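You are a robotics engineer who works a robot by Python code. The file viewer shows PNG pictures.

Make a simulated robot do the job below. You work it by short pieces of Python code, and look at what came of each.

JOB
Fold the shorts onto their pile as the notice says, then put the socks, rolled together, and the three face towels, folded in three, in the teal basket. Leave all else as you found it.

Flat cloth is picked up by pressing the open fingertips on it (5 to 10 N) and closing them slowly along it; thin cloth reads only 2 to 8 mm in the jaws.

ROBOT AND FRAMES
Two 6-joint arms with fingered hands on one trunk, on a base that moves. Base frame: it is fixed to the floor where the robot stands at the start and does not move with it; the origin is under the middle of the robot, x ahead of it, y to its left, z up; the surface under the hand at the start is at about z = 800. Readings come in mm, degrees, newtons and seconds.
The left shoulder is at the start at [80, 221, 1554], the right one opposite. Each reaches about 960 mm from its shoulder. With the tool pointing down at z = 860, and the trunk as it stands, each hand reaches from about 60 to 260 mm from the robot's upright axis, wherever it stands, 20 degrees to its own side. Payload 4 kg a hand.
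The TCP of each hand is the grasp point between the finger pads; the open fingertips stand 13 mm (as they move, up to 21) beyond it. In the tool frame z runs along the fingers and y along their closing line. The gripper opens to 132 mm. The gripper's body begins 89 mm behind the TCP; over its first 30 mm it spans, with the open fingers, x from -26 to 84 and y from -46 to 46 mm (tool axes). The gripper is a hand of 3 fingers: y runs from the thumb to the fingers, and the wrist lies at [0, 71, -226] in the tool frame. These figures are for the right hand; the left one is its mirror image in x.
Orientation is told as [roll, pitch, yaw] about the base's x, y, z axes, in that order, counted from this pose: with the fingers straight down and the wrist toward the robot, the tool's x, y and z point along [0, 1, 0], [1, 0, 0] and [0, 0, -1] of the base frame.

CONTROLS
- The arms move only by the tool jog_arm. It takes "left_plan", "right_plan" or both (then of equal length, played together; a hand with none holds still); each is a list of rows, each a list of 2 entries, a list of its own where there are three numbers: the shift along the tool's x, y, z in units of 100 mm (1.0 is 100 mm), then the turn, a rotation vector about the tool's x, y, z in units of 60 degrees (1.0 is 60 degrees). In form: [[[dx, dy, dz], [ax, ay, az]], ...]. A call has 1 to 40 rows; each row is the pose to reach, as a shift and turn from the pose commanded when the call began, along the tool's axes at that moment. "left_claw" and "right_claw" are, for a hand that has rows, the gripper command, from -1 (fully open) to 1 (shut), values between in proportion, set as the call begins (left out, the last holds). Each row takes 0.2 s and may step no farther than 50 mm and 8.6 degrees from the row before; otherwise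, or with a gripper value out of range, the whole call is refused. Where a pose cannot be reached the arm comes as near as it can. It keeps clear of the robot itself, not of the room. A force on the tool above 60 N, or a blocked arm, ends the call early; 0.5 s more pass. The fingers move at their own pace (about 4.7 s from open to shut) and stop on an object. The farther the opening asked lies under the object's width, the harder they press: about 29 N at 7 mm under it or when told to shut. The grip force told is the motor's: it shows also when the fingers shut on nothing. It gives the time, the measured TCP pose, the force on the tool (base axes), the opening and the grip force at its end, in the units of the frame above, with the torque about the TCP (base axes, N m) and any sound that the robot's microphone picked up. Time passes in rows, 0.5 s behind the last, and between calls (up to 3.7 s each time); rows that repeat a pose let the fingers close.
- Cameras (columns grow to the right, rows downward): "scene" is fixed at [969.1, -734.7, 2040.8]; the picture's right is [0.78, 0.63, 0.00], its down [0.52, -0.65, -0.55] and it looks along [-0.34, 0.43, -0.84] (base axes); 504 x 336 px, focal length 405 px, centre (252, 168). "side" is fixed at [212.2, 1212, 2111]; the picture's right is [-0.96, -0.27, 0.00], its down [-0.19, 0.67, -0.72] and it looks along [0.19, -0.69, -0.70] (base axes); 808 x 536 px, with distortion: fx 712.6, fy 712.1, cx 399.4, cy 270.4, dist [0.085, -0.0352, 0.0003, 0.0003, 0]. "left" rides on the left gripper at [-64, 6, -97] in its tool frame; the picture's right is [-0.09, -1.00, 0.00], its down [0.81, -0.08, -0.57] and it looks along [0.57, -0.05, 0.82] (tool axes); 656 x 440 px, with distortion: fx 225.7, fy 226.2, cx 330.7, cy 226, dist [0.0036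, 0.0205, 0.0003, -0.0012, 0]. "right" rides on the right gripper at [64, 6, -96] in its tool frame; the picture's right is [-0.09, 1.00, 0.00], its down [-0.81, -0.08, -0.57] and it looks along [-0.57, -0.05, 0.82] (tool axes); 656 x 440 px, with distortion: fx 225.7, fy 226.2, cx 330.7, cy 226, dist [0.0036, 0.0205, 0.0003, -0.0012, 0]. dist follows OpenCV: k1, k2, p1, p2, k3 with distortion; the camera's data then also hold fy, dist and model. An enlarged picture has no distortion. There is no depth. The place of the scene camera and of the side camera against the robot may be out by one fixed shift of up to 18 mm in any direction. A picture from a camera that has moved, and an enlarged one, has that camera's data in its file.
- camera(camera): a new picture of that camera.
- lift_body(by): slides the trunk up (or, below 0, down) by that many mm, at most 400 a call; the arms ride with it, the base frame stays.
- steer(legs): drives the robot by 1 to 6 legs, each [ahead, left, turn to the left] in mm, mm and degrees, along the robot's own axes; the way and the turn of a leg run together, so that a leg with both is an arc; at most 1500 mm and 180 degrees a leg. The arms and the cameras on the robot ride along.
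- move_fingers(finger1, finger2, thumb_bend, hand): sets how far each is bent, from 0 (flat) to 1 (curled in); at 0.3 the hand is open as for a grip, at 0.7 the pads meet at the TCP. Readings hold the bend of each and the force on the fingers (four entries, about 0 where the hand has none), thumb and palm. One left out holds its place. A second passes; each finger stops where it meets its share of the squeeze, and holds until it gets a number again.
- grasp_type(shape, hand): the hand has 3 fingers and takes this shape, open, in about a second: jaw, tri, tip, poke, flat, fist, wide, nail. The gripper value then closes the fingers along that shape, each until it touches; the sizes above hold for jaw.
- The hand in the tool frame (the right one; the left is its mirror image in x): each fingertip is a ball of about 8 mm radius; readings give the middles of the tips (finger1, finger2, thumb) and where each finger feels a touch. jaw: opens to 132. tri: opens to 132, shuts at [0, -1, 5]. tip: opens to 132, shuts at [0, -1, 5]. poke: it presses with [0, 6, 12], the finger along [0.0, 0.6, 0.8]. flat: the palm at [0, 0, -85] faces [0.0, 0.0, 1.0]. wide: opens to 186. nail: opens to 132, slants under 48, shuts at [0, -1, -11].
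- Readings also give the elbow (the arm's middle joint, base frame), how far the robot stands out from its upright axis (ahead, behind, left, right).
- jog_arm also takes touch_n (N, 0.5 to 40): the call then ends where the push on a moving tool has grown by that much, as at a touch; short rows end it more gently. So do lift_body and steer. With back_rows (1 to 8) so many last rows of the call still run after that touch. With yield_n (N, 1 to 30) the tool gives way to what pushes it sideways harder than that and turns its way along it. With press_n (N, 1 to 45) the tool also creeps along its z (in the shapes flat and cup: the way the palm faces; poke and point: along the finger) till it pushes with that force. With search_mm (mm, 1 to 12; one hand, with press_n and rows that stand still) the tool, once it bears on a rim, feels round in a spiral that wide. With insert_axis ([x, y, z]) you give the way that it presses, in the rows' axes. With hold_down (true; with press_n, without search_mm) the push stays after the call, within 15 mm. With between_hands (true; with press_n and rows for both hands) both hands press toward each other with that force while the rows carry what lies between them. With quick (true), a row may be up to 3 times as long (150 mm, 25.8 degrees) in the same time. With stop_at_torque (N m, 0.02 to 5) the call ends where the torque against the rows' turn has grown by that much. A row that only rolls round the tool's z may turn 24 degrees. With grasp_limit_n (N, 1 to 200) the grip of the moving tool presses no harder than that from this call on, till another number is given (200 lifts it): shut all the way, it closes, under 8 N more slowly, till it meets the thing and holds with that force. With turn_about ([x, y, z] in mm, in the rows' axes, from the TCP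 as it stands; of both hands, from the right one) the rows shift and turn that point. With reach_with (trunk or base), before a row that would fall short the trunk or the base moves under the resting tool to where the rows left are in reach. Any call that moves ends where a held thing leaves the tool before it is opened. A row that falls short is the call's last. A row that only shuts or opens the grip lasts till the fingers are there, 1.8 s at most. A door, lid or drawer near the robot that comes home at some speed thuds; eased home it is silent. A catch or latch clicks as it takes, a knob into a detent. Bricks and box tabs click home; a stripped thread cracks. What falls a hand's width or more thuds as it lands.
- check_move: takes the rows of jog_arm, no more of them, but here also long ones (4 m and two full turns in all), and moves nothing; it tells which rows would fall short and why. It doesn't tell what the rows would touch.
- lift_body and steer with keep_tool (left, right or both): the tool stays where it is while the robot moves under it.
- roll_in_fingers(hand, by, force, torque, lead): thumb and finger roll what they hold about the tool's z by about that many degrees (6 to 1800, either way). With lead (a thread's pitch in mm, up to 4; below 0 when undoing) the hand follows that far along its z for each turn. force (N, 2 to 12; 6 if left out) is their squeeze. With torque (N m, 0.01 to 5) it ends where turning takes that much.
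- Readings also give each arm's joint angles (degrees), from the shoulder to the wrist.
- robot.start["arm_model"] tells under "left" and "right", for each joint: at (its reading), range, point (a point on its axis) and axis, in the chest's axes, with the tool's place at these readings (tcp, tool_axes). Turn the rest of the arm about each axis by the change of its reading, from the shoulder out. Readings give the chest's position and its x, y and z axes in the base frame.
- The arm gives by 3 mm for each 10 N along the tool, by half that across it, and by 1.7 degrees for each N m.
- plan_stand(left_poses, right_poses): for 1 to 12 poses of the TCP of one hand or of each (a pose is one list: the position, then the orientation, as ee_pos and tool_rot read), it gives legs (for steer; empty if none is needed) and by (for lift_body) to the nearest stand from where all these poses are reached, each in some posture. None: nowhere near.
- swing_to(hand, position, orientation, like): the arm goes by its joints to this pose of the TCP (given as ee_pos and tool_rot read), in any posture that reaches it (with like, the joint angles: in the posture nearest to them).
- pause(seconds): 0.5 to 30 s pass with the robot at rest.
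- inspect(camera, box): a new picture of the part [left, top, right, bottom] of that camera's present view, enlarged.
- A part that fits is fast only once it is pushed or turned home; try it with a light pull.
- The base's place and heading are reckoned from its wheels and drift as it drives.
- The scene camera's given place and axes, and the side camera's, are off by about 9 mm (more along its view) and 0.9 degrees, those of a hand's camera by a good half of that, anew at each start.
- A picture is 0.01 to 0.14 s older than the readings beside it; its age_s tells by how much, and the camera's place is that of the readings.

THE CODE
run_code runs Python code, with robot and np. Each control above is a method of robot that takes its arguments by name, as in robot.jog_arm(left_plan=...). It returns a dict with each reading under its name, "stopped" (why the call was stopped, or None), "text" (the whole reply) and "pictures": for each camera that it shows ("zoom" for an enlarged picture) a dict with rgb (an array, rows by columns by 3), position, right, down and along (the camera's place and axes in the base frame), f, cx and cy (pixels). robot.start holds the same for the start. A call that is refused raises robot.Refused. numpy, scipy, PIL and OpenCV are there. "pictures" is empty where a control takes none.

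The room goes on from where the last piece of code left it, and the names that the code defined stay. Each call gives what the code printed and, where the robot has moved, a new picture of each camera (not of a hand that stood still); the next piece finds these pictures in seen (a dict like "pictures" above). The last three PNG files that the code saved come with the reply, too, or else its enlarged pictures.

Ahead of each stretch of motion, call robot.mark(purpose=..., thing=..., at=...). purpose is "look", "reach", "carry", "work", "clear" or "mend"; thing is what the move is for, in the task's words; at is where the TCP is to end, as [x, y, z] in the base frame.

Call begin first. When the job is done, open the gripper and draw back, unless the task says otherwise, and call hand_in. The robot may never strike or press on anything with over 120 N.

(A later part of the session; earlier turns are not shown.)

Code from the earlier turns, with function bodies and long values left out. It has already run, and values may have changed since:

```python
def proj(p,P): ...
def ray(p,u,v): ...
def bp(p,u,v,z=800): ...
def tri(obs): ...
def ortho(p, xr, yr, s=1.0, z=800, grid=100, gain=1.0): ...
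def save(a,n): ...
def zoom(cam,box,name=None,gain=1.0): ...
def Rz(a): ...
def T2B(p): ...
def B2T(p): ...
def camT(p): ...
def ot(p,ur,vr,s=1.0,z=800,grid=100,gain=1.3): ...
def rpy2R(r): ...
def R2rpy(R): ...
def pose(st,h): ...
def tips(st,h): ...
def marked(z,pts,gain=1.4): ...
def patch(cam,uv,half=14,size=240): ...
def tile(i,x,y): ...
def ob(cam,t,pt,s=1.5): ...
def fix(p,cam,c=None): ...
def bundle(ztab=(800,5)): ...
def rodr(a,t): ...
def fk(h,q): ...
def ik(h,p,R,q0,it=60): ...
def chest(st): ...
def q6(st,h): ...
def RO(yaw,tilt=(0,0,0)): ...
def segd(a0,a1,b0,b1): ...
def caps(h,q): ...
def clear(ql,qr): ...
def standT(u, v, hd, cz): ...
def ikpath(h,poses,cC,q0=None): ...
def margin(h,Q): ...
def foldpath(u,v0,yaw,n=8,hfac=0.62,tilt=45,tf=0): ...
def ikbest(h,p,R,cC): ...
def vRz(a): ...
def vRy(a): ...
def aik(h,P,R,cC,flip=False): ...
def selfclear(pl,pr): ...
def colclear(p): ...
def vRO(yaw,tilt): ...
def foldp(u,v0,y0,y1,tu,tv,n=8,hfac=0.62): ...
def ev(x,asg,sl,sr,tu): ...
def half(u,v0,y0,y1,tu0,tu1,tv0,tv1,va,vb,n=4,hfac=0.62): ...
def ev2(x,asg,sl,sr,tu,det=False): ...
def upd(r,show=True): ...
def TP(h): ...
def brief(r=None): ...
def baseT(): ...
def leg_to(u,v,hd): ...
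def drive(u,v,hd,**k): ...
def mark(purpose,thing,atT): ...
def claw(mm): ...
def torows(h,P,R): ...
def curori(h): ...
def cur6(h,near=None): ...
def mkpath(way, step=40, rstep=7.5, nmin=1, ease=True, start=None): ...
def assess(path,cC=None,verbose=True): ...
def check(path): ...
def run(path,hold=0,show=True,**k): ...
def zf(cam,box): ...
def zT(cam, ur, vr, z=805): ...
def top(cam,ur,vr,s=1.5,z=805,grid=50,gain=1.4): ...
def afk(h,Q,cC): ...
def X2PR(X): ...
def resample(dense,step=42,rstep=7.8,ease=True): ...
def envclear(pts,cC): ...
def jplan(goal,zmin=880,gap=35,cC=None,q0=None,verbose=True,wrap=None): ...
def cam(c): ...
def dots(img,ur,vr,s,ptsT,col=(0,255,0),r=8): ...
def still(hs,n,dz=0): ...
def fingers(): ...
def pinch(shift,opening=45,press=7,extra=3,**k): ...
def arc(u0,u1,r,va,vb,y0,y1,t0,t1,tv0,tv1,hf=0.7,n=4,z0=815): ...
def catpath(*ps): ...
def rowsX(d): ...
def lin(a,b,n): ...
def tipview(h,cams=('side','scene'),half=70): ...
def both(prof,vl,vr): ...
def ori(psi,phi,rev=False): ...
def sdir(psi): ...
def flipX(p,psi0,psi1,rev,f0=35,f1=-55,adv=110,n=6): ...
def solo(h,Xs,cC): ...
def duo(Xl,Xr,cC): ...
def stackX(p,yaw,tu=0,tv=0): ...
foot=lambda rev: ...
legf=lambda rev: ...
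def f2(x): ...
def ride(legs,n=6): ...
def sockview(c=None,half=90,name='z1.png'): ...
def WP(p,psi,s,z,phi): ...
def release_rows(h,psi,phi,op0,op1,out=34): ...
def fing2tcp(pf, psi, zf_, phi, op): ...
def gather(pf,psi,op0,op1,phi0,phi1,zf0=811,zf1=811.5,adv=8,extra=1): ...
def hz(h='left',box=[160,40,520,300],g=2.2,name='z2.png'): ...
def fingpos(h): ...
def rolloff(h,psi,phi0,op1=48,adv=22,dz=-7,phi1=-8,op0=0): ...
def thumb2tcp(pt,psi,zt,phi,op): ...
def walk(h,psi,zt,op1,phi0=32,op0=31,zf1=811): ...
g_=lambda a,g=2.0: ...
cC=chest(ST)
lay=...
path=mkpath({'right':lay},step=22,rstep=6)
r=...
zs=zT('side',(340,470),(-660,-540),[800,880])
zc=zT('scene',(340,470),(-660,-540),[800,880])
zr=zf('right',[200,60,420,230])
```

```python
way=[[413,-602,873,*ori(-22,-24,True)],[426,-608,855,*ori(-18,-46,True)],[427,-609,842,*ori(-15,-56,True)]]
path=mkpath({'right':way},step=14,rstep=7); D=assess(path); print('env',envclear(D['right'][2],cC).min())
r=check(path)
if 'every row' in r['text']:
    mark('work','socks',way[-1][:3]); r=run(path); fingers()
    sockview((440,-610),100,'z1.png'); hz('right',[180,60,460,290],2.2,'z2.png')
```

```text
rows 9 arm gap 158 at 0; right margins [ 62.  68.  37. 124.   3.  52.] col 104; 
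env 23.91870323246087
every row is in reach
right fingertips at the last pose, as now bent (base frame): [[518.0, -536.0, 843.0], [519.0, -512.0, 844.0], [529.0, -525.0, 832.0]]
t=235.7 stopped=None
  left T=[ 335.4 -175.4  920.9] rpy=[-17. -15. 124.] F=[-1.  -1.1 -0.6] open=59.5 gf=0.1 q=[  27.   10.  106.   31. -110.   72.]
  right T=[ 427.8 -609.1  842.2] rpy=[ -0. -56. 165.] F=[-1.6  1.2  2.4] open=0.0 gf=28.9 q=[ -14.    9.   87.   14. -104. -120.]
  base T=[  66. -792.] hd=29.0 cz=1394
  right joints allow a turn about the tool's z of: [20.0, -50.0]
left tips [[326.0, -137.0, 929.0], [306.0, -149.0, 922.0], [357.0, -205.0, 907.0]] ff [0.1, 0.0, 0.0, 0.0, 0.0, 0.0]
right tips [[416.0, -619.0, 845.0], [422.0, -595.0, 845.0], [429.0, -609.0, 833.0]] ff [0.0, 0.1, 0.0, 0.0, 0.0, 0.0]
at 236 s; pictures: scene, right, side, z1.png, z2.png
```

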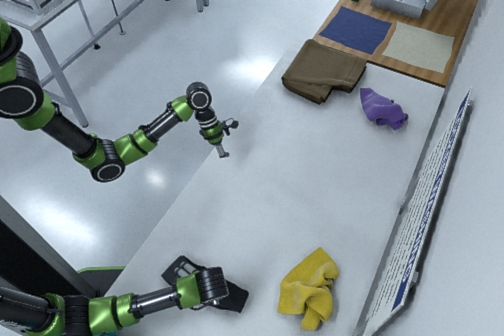

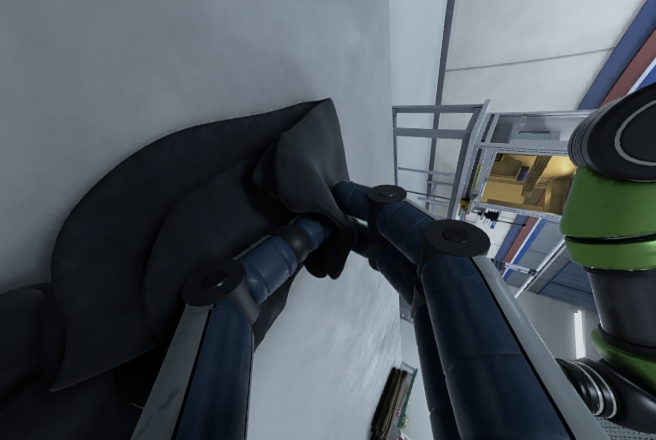

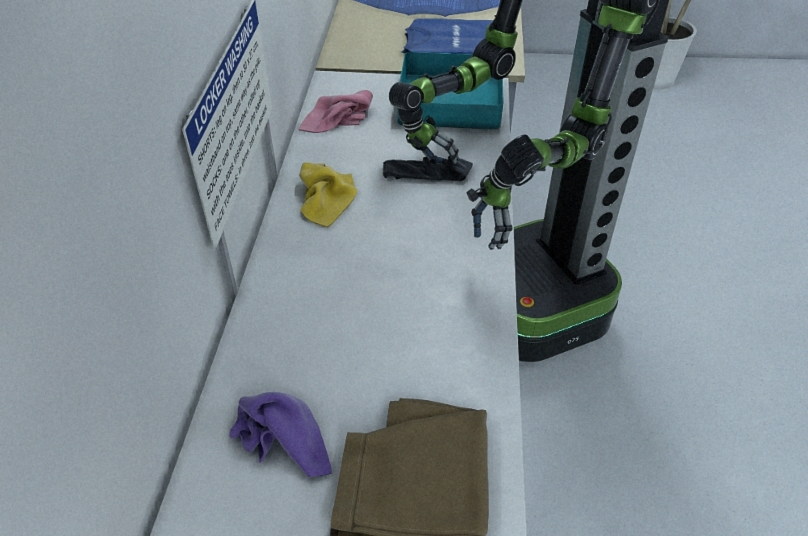

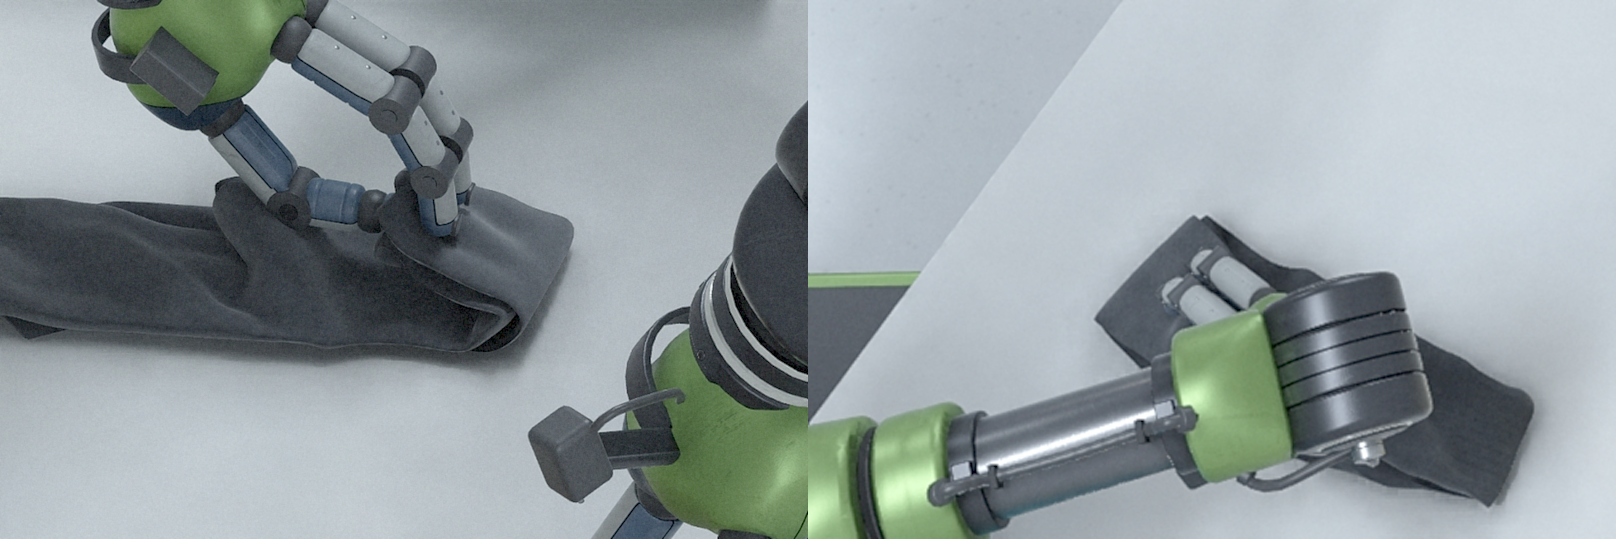

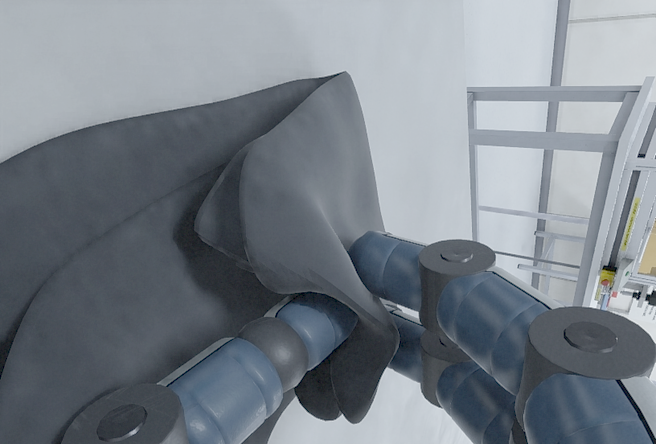

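```python
h='right'; psi=-15; f0=fingpos(h); print(f0)
X=[fing2tcp(f0[:2],psi,f0[2]-0.4*i,ph,op) for i,(ph,op) in enumerate(zip(np.linspace(-56,-28,7)[1:],np.linspace(0,32,7)[1:]))]
X+=[fing2tcp(f0[:2]+s*sdir(psi),psi,z,ph,32) for s,z,ph in [(2,840,-20),(4,837,-12),(5,834,-4),(6,831,4),(6,828,11),(6,826,16)]]
path=rowsX({h:np.array(X)}); assess(path)
mark('work','socks',X[-1][:3]); r=run(path,hold=1,right_claw=claw(32)); fingers()
sockview((440,-610),100,'z1.png'); hz('right',[180,60,460,290],2.2,'z2.png')
```

```text
[ 419.1 -606.9  845. ]
rows 12 arm gap 129 at 11; right margins [ 58.  65.  43. 107.  12.  53.] col 99; 
t=238.9 stopped=None
  left T=[ 335.  -175.4  921. ] rpy=[-17. -15. 124.] F=[-1.  -1.2 -0.7] open=59.5 gf=0.1 q=[  27.   10.  106.   31. -110.   72.]
  right T=[ 445.  -613.7  837.5] rpy=[ -0.  16. 165.] F=[-0.1  0.   0.3] open=33.3 gf=0.1 q=[-50.  -2. 101. -57. -98. -95.]
  base T=[  66. -792.] hd=29.0 cz=1394
  right joints allow a turn about the tool's z of: [30.0, -70.0]
left tips [[325.0, -137.0, 929.0], [305.0, -149.0, 922.0], [357.0, -205.0, 907.0]] ff [0.1, 0.1, 0.1, 0.1, 0.0, 0.0]
right tips [[421.0, -620.0, 826.0], [427.0, -597.0, 826.0], [470.0, -620.0, 840.0]] ff [0.0, 0.1, 0.0, 0.0, 0.0, 0.1]
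at 239 s; pictures: scene, right, side, z1.png, z2.png
```

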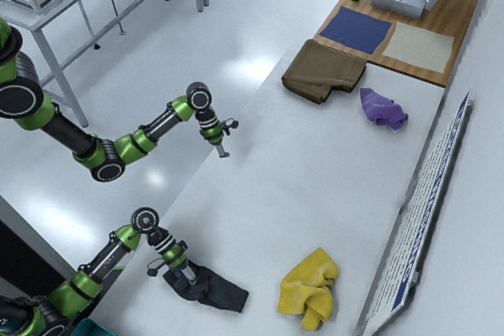

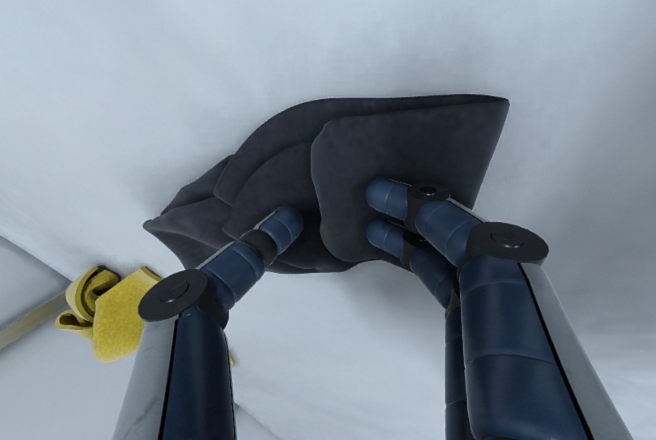

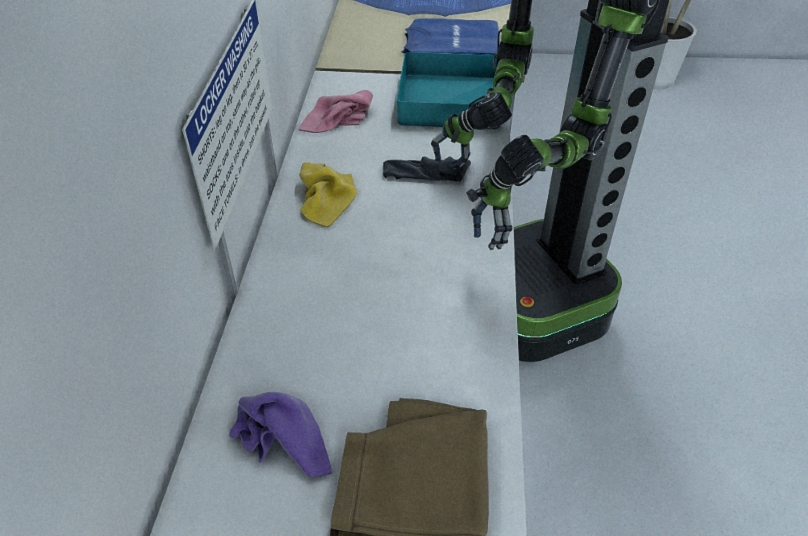

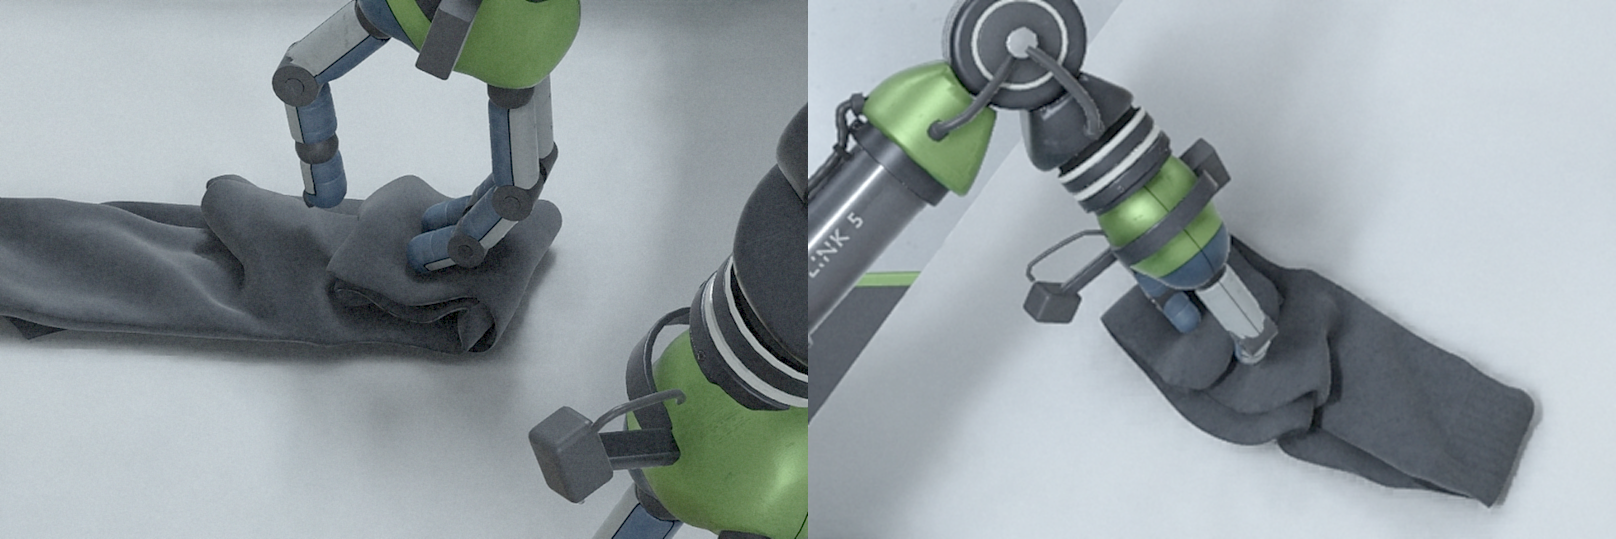

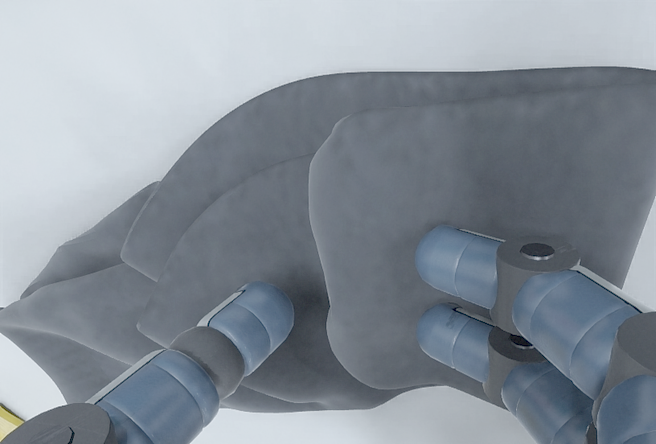

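```python
psi=-17; pt=np.array([404.,-610.]); op=33
def phz(zt,op,zf1=809.8): return float(np.degrees(np.arcsin((zt-zf1)/(op+16.5))))
g=thumb2tcp(pt,psi,820.5,phz(820.5,op),op); c=cur6(h,165)
w1=c.copy(); w1[2]+=20; w1[0]-=3
w2=np.array(g); w2[2]+=42; w2[0]+=20; w2[1]-=6
w3=np.array(g); w3[2]+=22
path=mkpath({h:[w1,w2,w3,g]},step=17,rstep=7); assess(path); print(g)
r=check(path)
if 'every row' in r['text']:
    mark('reach','socks',g[:3]); r=run(path); fingers()
    sockview((440,-610),100,'z1.png'); hz('right',[180,60,460,290],2.2,'z2.png')
```

```text
rows 7 arm gap 77 at 5; right margins [ 50.  65.  42. 107.   8.  74.] col 96; 
[np.float64(379.8307491539631), np.float64(-602.6107184684959), np.float64(819.0013899808434), 163, np.float64(-3.6498764660801406), np.float64(-11.938207996221868)]
every row is in reach
right fingertips at the last pose, as now bent (base frame): [[456.0, -536.0, 808.0], [459.0, -513.0, 808.0], [505.0, -530.0, 820.0]]
t=240.8 stopped=None
  left T=[ 335.1 -175.3  921.1] rpy=[-17. -15. 124.] F=[-1.1 -1.1 -0.6] open=59.5 gf=0.0 q=[  27.   10.  106.   31. -110.   72.]
  right T=[ 379.7 -603.3  819.2] rpy=[ -0.  13. 163.] F=[-1.3  0.2  2.7] open=33.3 gf=0.0 q=[ -58.   -1.   98.  -53. -105.  -88.]
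  base T=[  66. -792.] hd=29.0 cz=1394
  right joints allow a turn about the tool's z of: [10.0, -80.0]
left tips [[325.0, -137.0, 930.0], [305.0, -149.0, 922.0], [357.0, -205.0, 907.0]] ff [0.0, 0.0, 0.1, 0.0, 0.0, 0.1]
right tips [[355.0, -608.0, 809.0], [362.0, -586.0, 810.0], [404.0, -611.0, 820.0]] ff [1.5, 0.1, 0.0, 0.1, 0.0, 0.1]
at 241 s; pictures: scene, right, side, z1.png, z2.png
```

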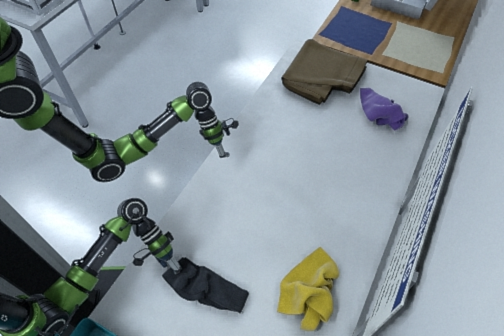

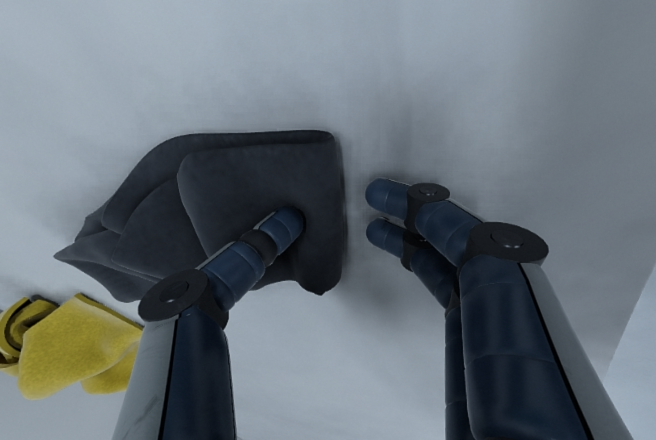

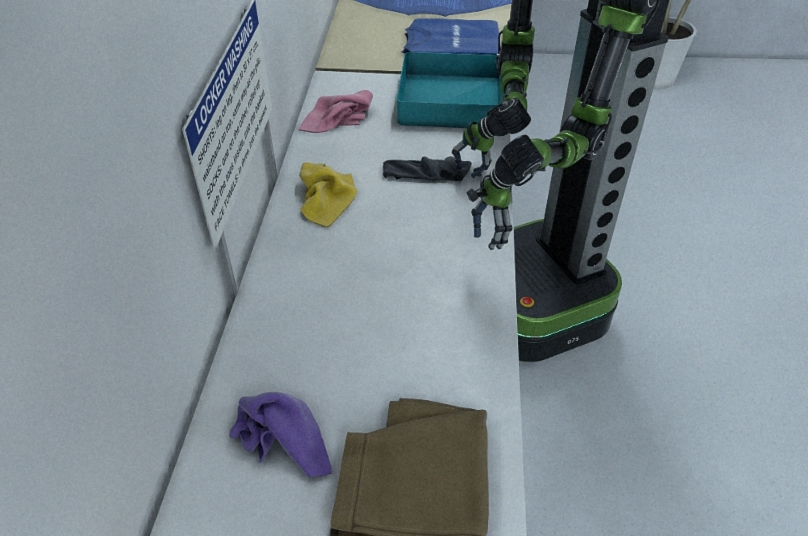

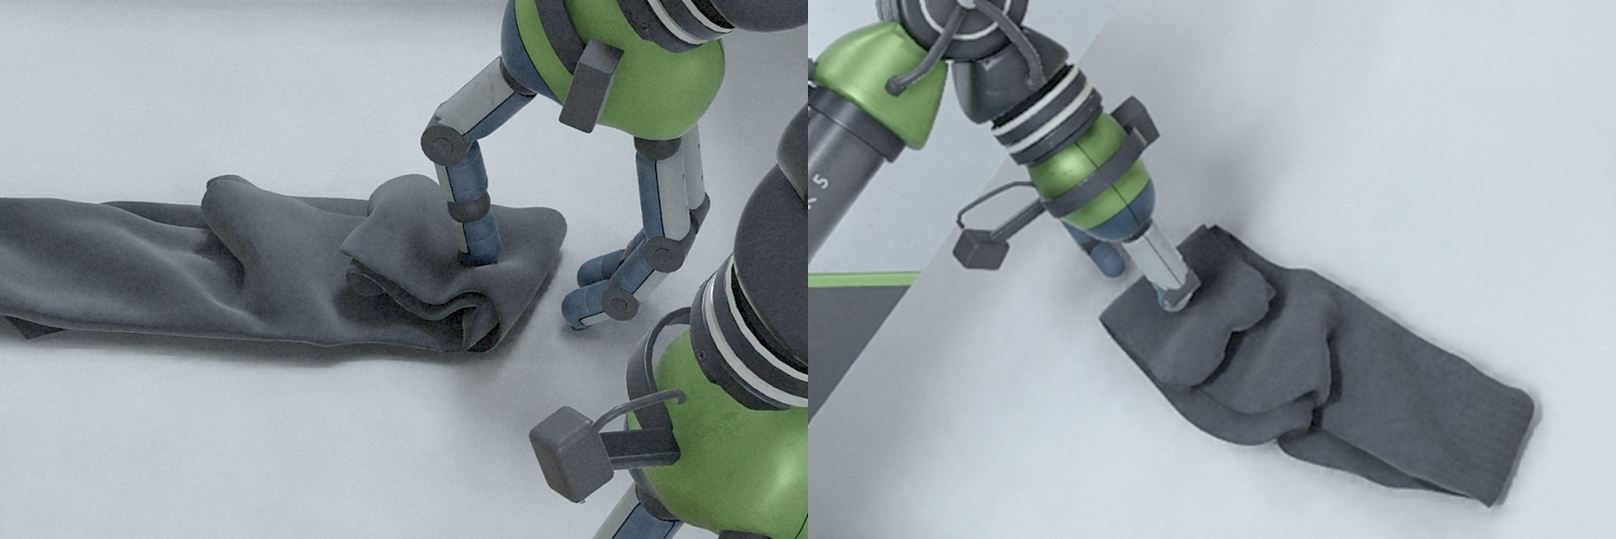

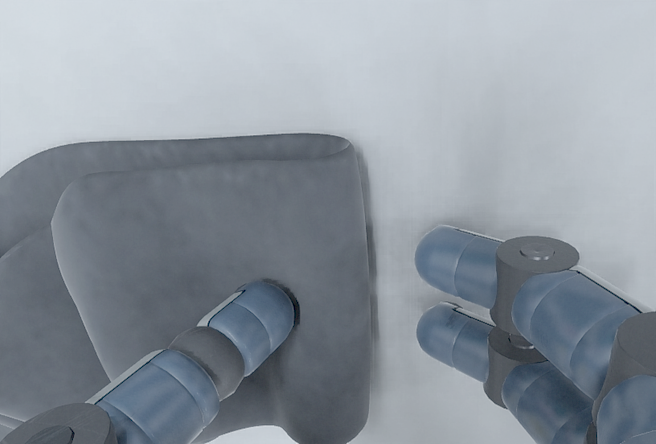

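```python
ops=[27.5,22,16.5,11,6,3,3]; X=[thumb2tcp(pt,psi,820.5,min(33,phz(820.5,o,810.2)),o) for o in ops]
path=rowsX({h:np.array(X)}); assess(path)
mark('reach','socks',X[-1][:3]); r=run(path,hold=2,right_claw=1); fingers()
sockview((440,-610),100,'z1.png'); hz('right',[180,60,460,290],2.2,'z2.png')
```

```text
rows 7 arm gap 43 at 5; right margins [43. 66. 50. 94.  7. 85.] col 93; 
t=243.3 stopped=None
  left T=[ 334.9 -175.4  921. ] rpy=[-17. -15. 124.] F=[-1.2 -1.4 -0.6] open=59.5 gf=0.2 q=[  27.   10.  106.   31. -110.   72.]
  right T=[ 393.7 -606.5  818. ] rpy=[  0.  32. 163.] F=[-0.  -0.1  0.4] open=0.0 gf=29.5 q=[ -65.    2.   86.  -70. -109.  -82.]
  base T=[  66. -792.] hd=29.0 cz=1394
  right joints allow a turn about the tool's z of: [10.0, -90.0]
left tips [[325.0, -137.0, 929.0], [305.0, -149.0, 922.0], [356.0, -205.0, 907.0]] ff [0.0, 0.1, 0.1, 0.0, 0.1, 0.0]
right tips [[388.0, -618.0, 811.0], [396.0, -595.0, 810.0], [404.0, -609.0, 820.0]] ff [0.0, 0.0, 0.1, 0.1, 0.1, 0.1]
at 243 s; pictures: scene, right, side, z1.png, z2.png
```

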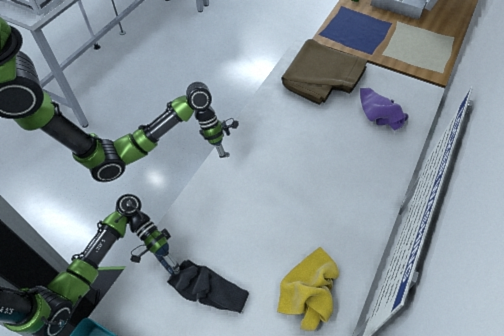

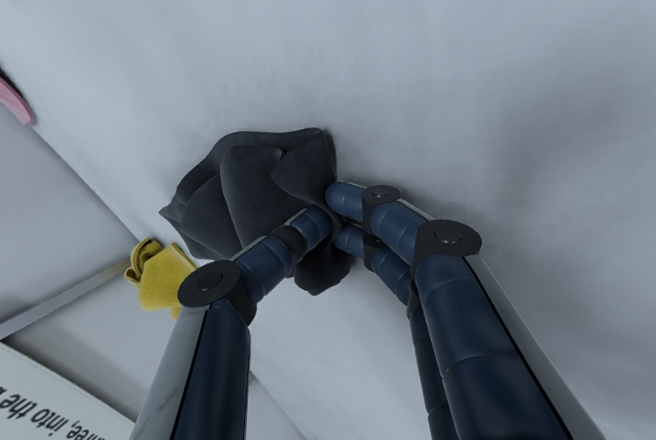

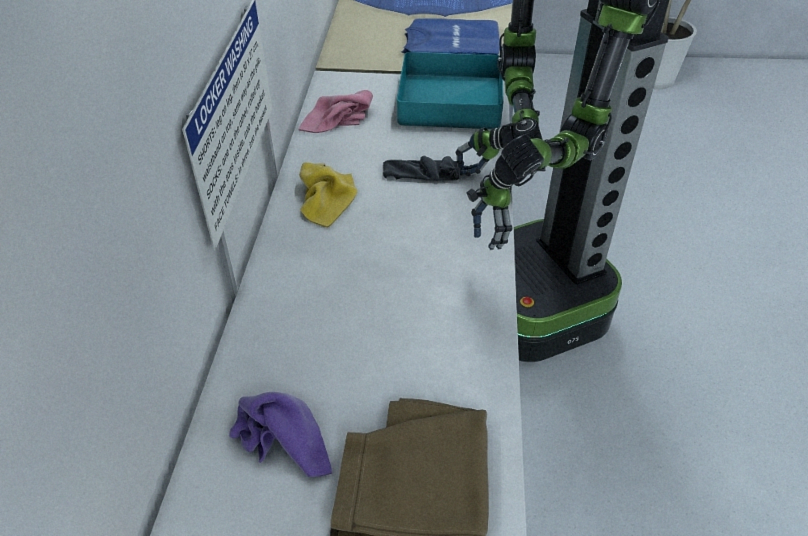

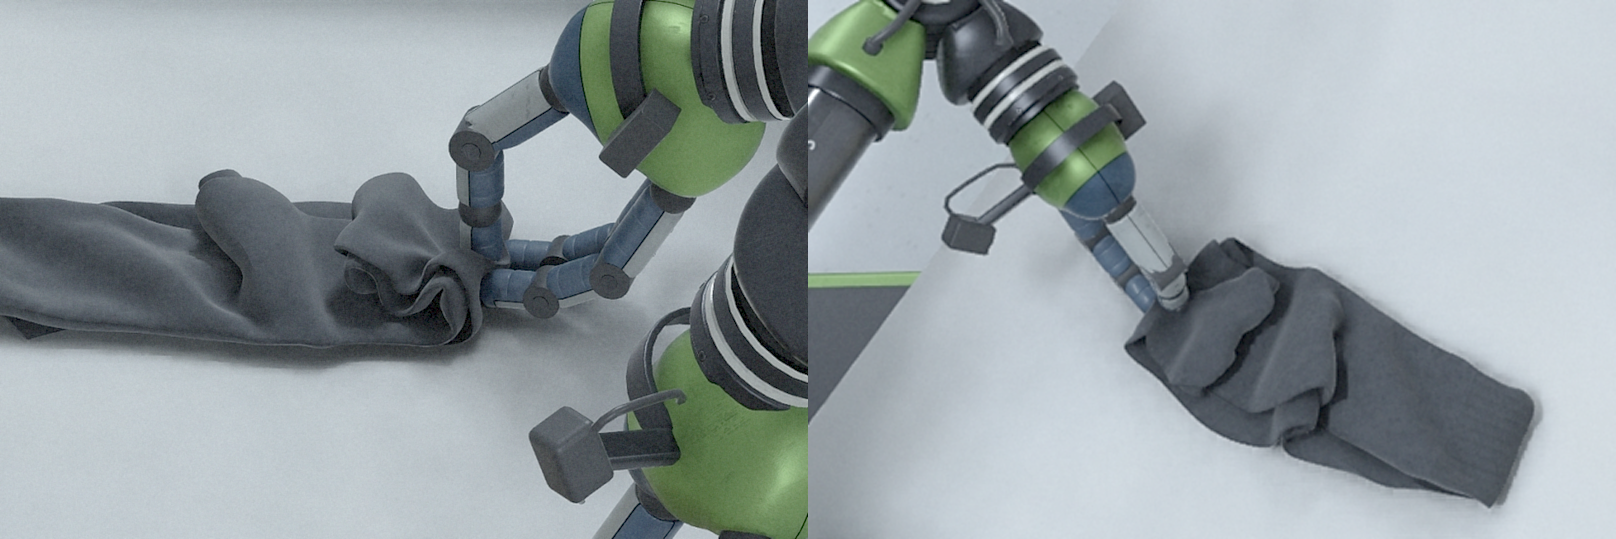

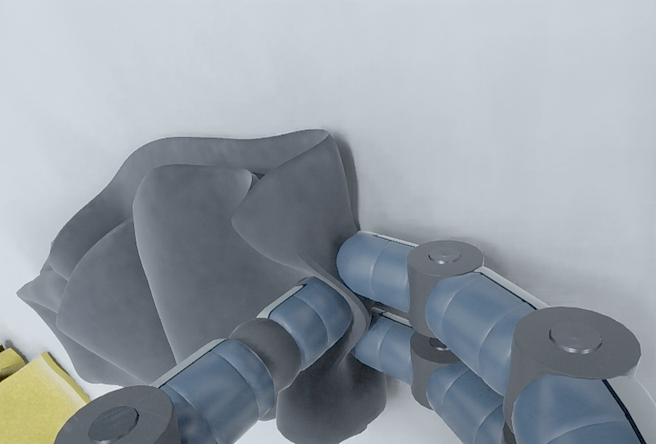

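```python
way=[[388,-604,842,*ori(-15,20,True)],[394,-604,864,*ori(-12,2,True)],[412,-605,873,*ori(-8,-20,True)]]
path=mkpath({h:way},step=14,rstep=7); assess(path)
mark('work','socks',way[-1][:3]); r=run(path)
sockview((470,-610),130,'z1.png'); hz('right',[150,50,460,290],2.2,'z2.png')
```

```text
rows 8 arm gap 46 at 0; right margins [44. 65. 36. 97.  8. 56.] col 94; 
t=245.4 stopped=None
  left T=[ 335.4 -175.3  920.9] rpy=[-17. -15. 124.] F=[-1.  -1.2 -0.6] open=59.5 gf=0.1 q=[  27.   10.  106.   31. -110.   72.]
  right T=[ 412.4 -605.2  873.1] rpy=[  0. -20. 172.] F=[-1.1  0.7  0.6] open=0.0 gf=29.0 q=[ -34.    2.  110.  -20. -104. -116.]
  base T=[  66. -792.] hd=29.0 cz=1394
  right joints allow a turn about the tool's z of: [20.0, -60.0]
at 245 s; pictures: scene, right, side, z1.png, z2.png
```

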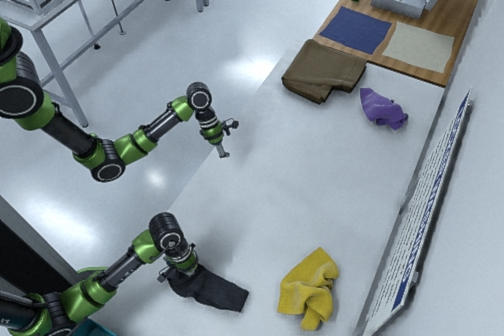

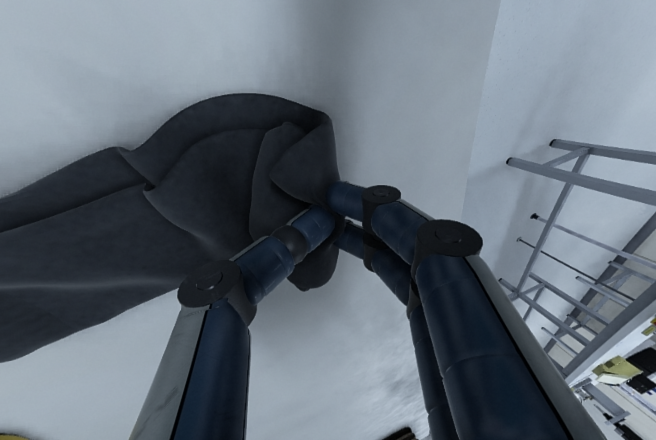

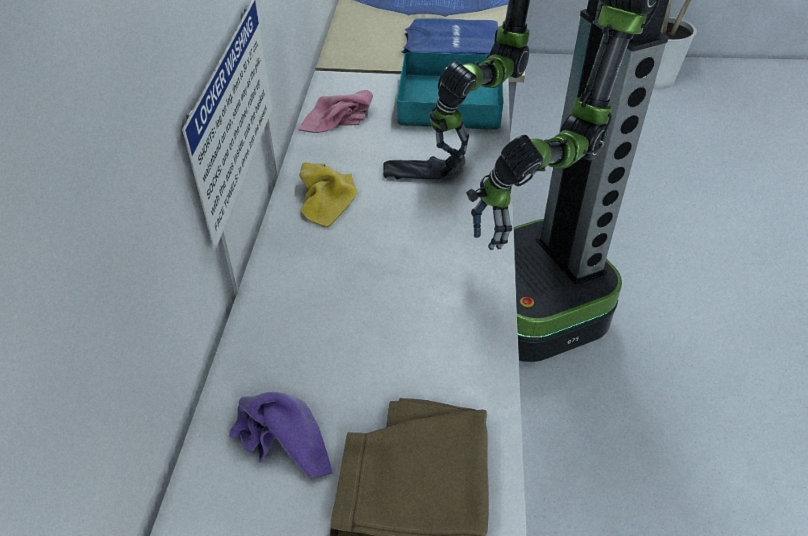

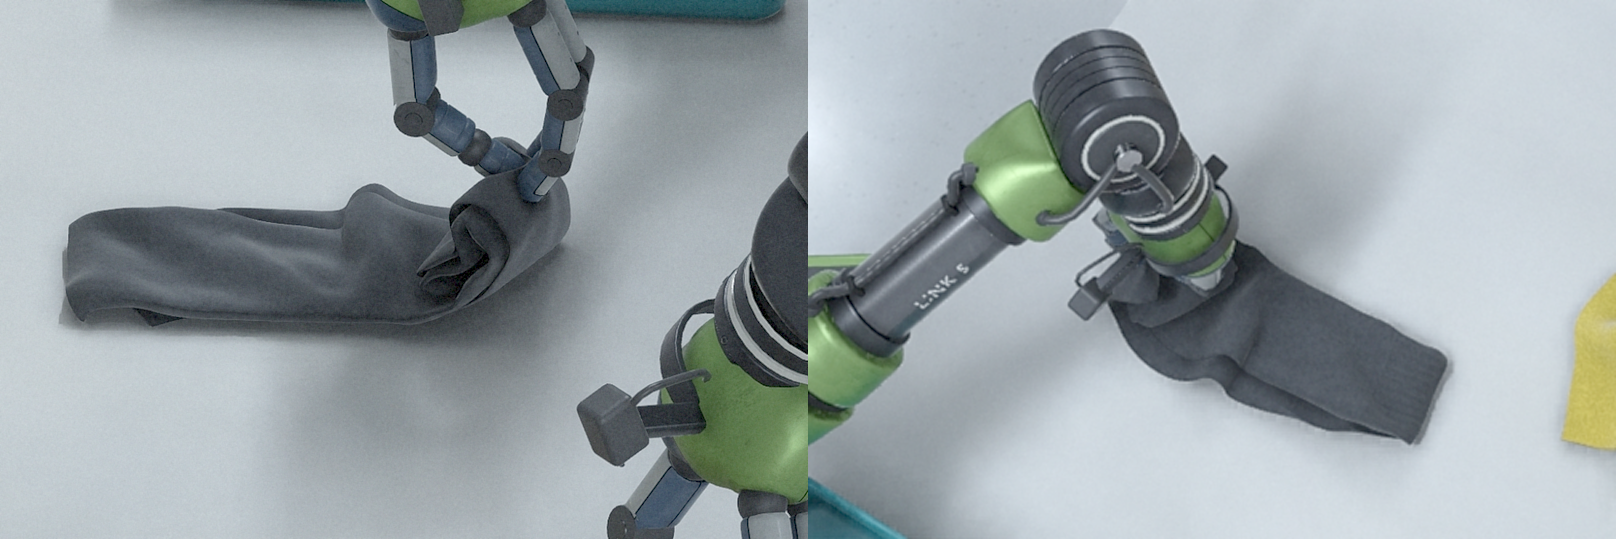

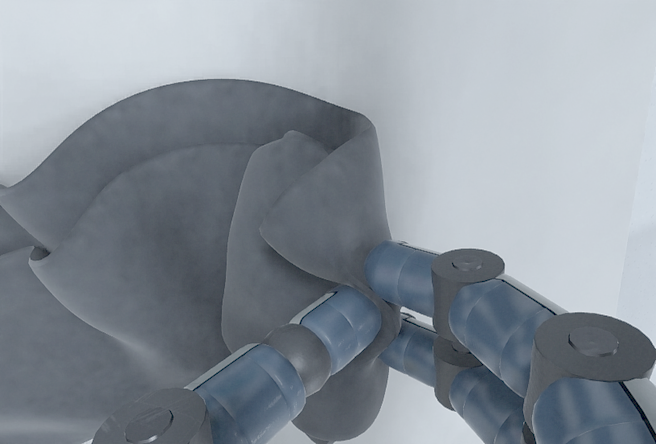

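```python
way=[[380,-604,874,*ori(-7,-26,True)],[345,-603,874,*ori(-6,-30,True)]]
path=mkpath({h:way},step=14,rstep=7); assess(path)
mark('work','socks',way[-1][:3]); r=run(path)
sockview((470,-610),150,'z1.png'); hz('right',[100,50,460,290],2.2,'z2.png')
```

```text
rows 5 arm gap 215 at 4; right margins [ 70.  66.  36. 146.   8.  56.] col 104; 
t=247.0 stopped=None
  left T=[ 335.1 -175.4  921. ] rpy=[-17. -15. 124.] F=[-0.9 -1.3 -0.9] open=59.5 gf=0.0 q=[  27.   10.  106.   31. -110.   72.]
  right T=[ 345.  -602.9  874. ] rpy=[  0. -30. 174.] F=[-1.5  0.7  1.4] open=0.0 gf=28.9 q=[ -37.   -0.  111.  -10. -108. -111.]
  base T=[  66. -792.] hd=29.0 cz=1394
  right joints allow a turn about the tool's z of: [10.0, -60.0]
at 247 s; pictures: scene, right, side, z1.png, z2.png
```

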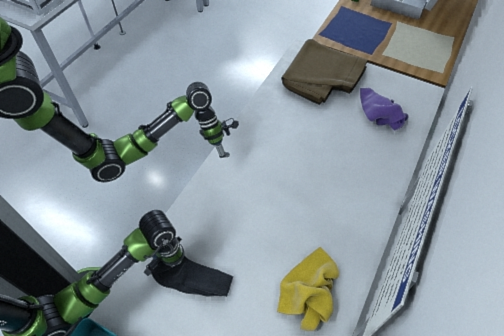

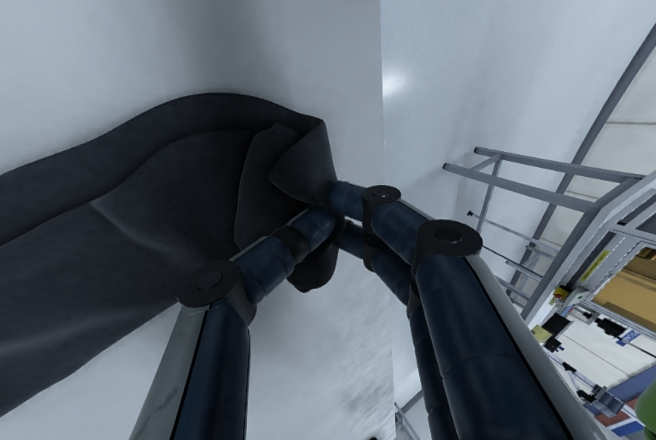

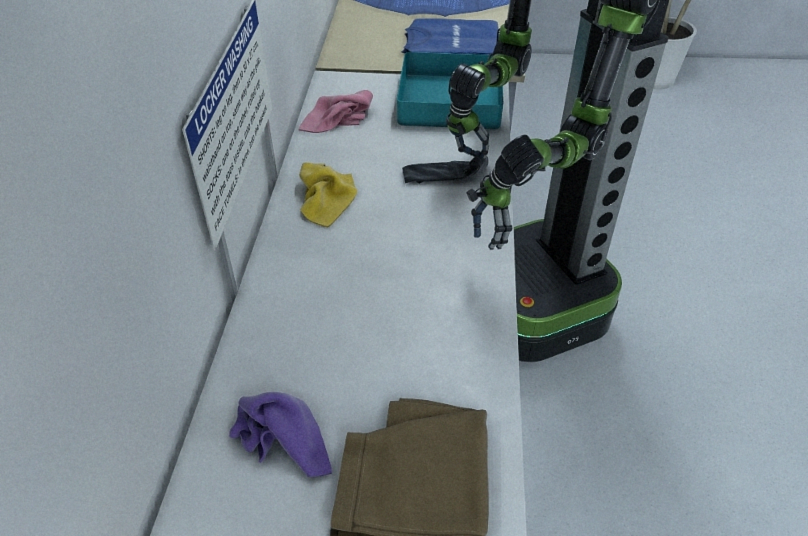

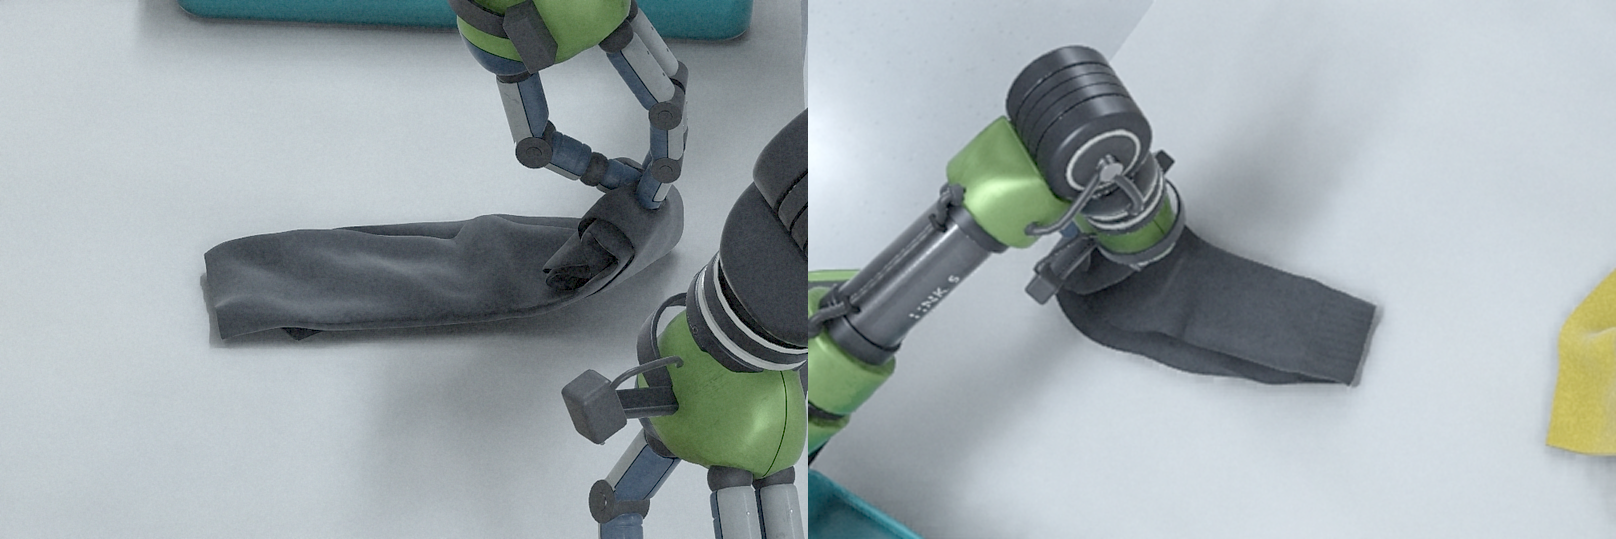

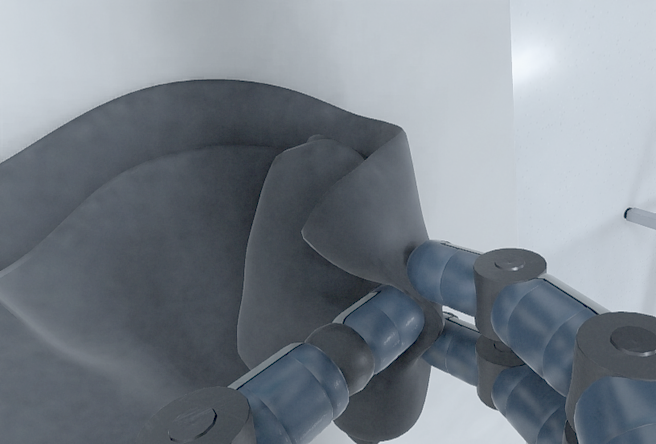

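```python
a=top('scene',(300,640),(-720,-480),2.4,805,50,1.9); b=top('side',(300,640),(-720,-480),2.4,805,50,1.9)
save(np.hstack([a,b]),'z3.png')
zs=zT('side',(330,450),(-660,-560),[800,880]); save((255*(zs['rgb']/255.)**(1/2.6)).astype(np.uint8),'z1.png')
zr=hz('right',[200,90,380,290],2.6,'z2.png')
```

```text
at 247 s; pictures: z3.png, z1.png, z2.png
```

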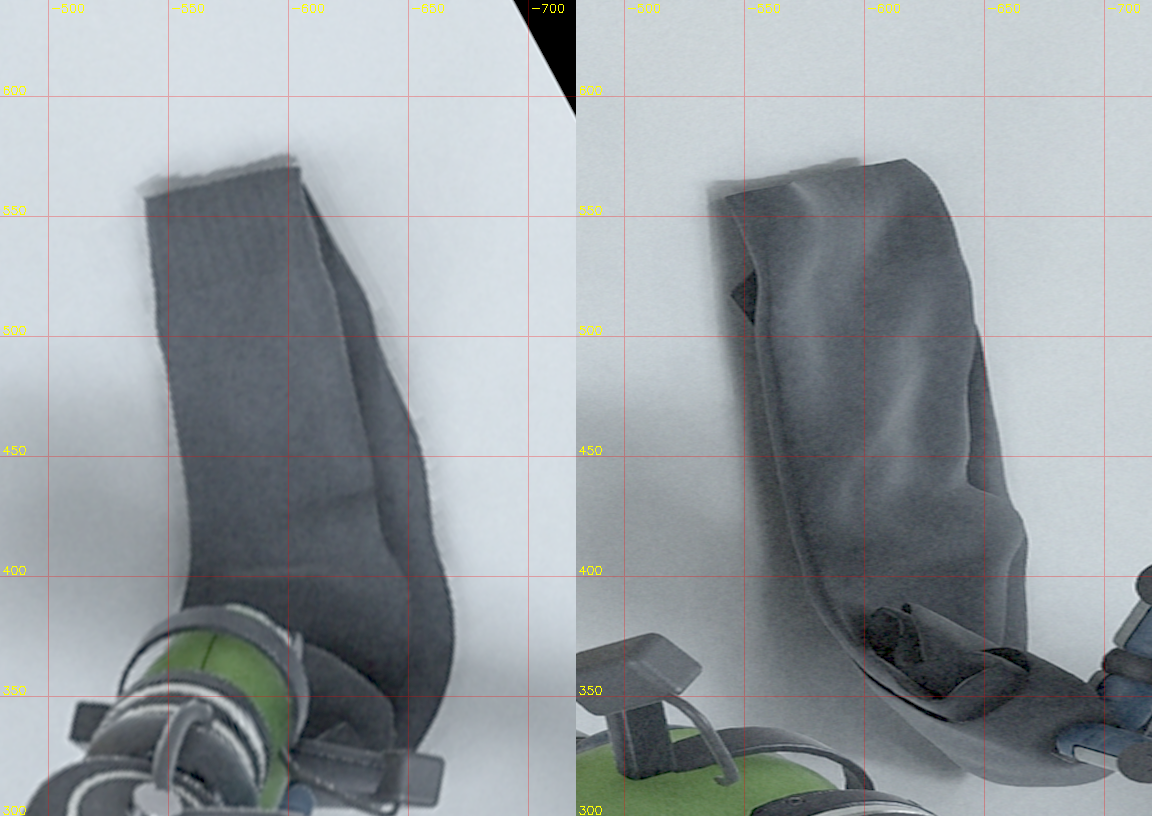

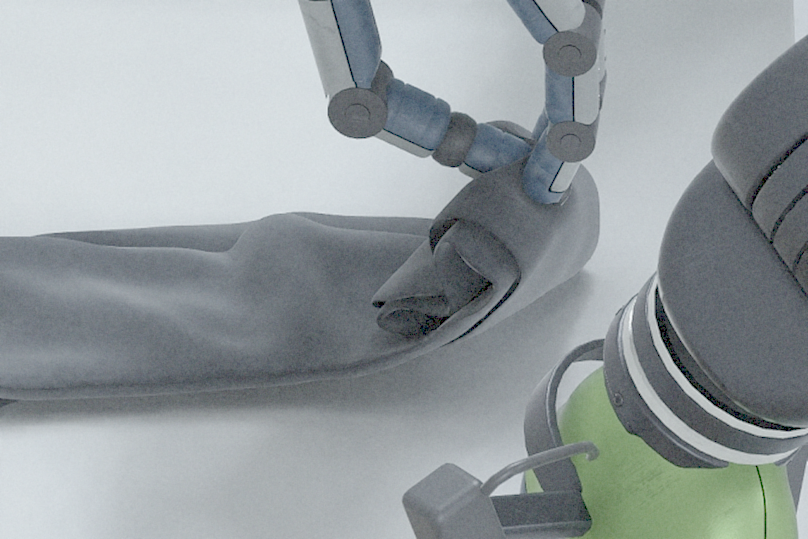

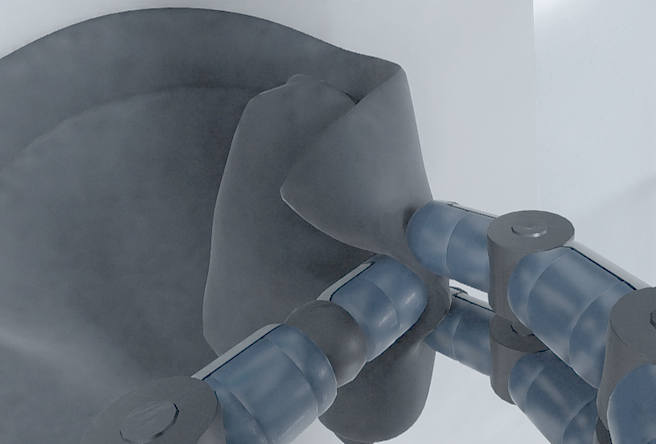

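```python
way=[[364,-605,872,*ori(-3,-54,True)],[391,-607,864,*ori(2,-62,True)],[413,-607,848,*ori(5,-60,True)]]
path=mkpath({h:way},step=11,rstep=7); D=assess(path); print('env',envclear(D['right'][2],cC).min())
r=check(path)
if 'every row' in r['text']:
    mark('work','socks',way[-1][:3]); r=run(path); fingers()
    sockview((430,-610),100,'z1.png'); hz('right',[150,50,460,290],2.2,'z2.png')
```

```text
rows 9 arm gap 241 at 0; right margins [ 74.  68.  39. 148.   5.  36.] col 109; 
env 29.93068848888504
every row is in reach
right fingertips at the last pose, as now bent (base frame): [[509.0, -538.0, 849.0], [503.0, -515.0, 849.0], [514.0, -524.0, 840.0]]
t=249.2 stopped=None
  left T=[ 335.  -175.5  921. ] rpy=[-17. -15. 124.] F=[-0.8 -1.2 -0.6] open=59.5 gf=0.1 q=[  27.   10.  106.   31. -110.   72.]
  right T=[ 413.1 -606.9  847.5] rpy=[  -0.  -60. -174.] F=[-1.8  2.1  3. ] open=0.0 gf=28.6 q=[ -18.   15.   78.   14. -107. -136.]
  base T=[  66. -792.] hd=29.0 cz=1394
  right joints allow a turn about the tool's z of: [20.0, -40.0]
left tips [[325.0, -137.0, 929.0], [305.0, -149.0, 922.0], [357.0, -205.0, 907.0]] ff [0.1, 0.1, 0.0, 0.0, 0.0, 0.1]
right tips [[407.0, -620.0, 849.0], [404.0, -596.0, 849.0], [414.0, -607.0, 840.0]] ff [0.0, 0.0, 0.1, 0.0, 0.0, 0.0]
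at 249 s; pictures: scene, right, side, z1.png, z2.png
```

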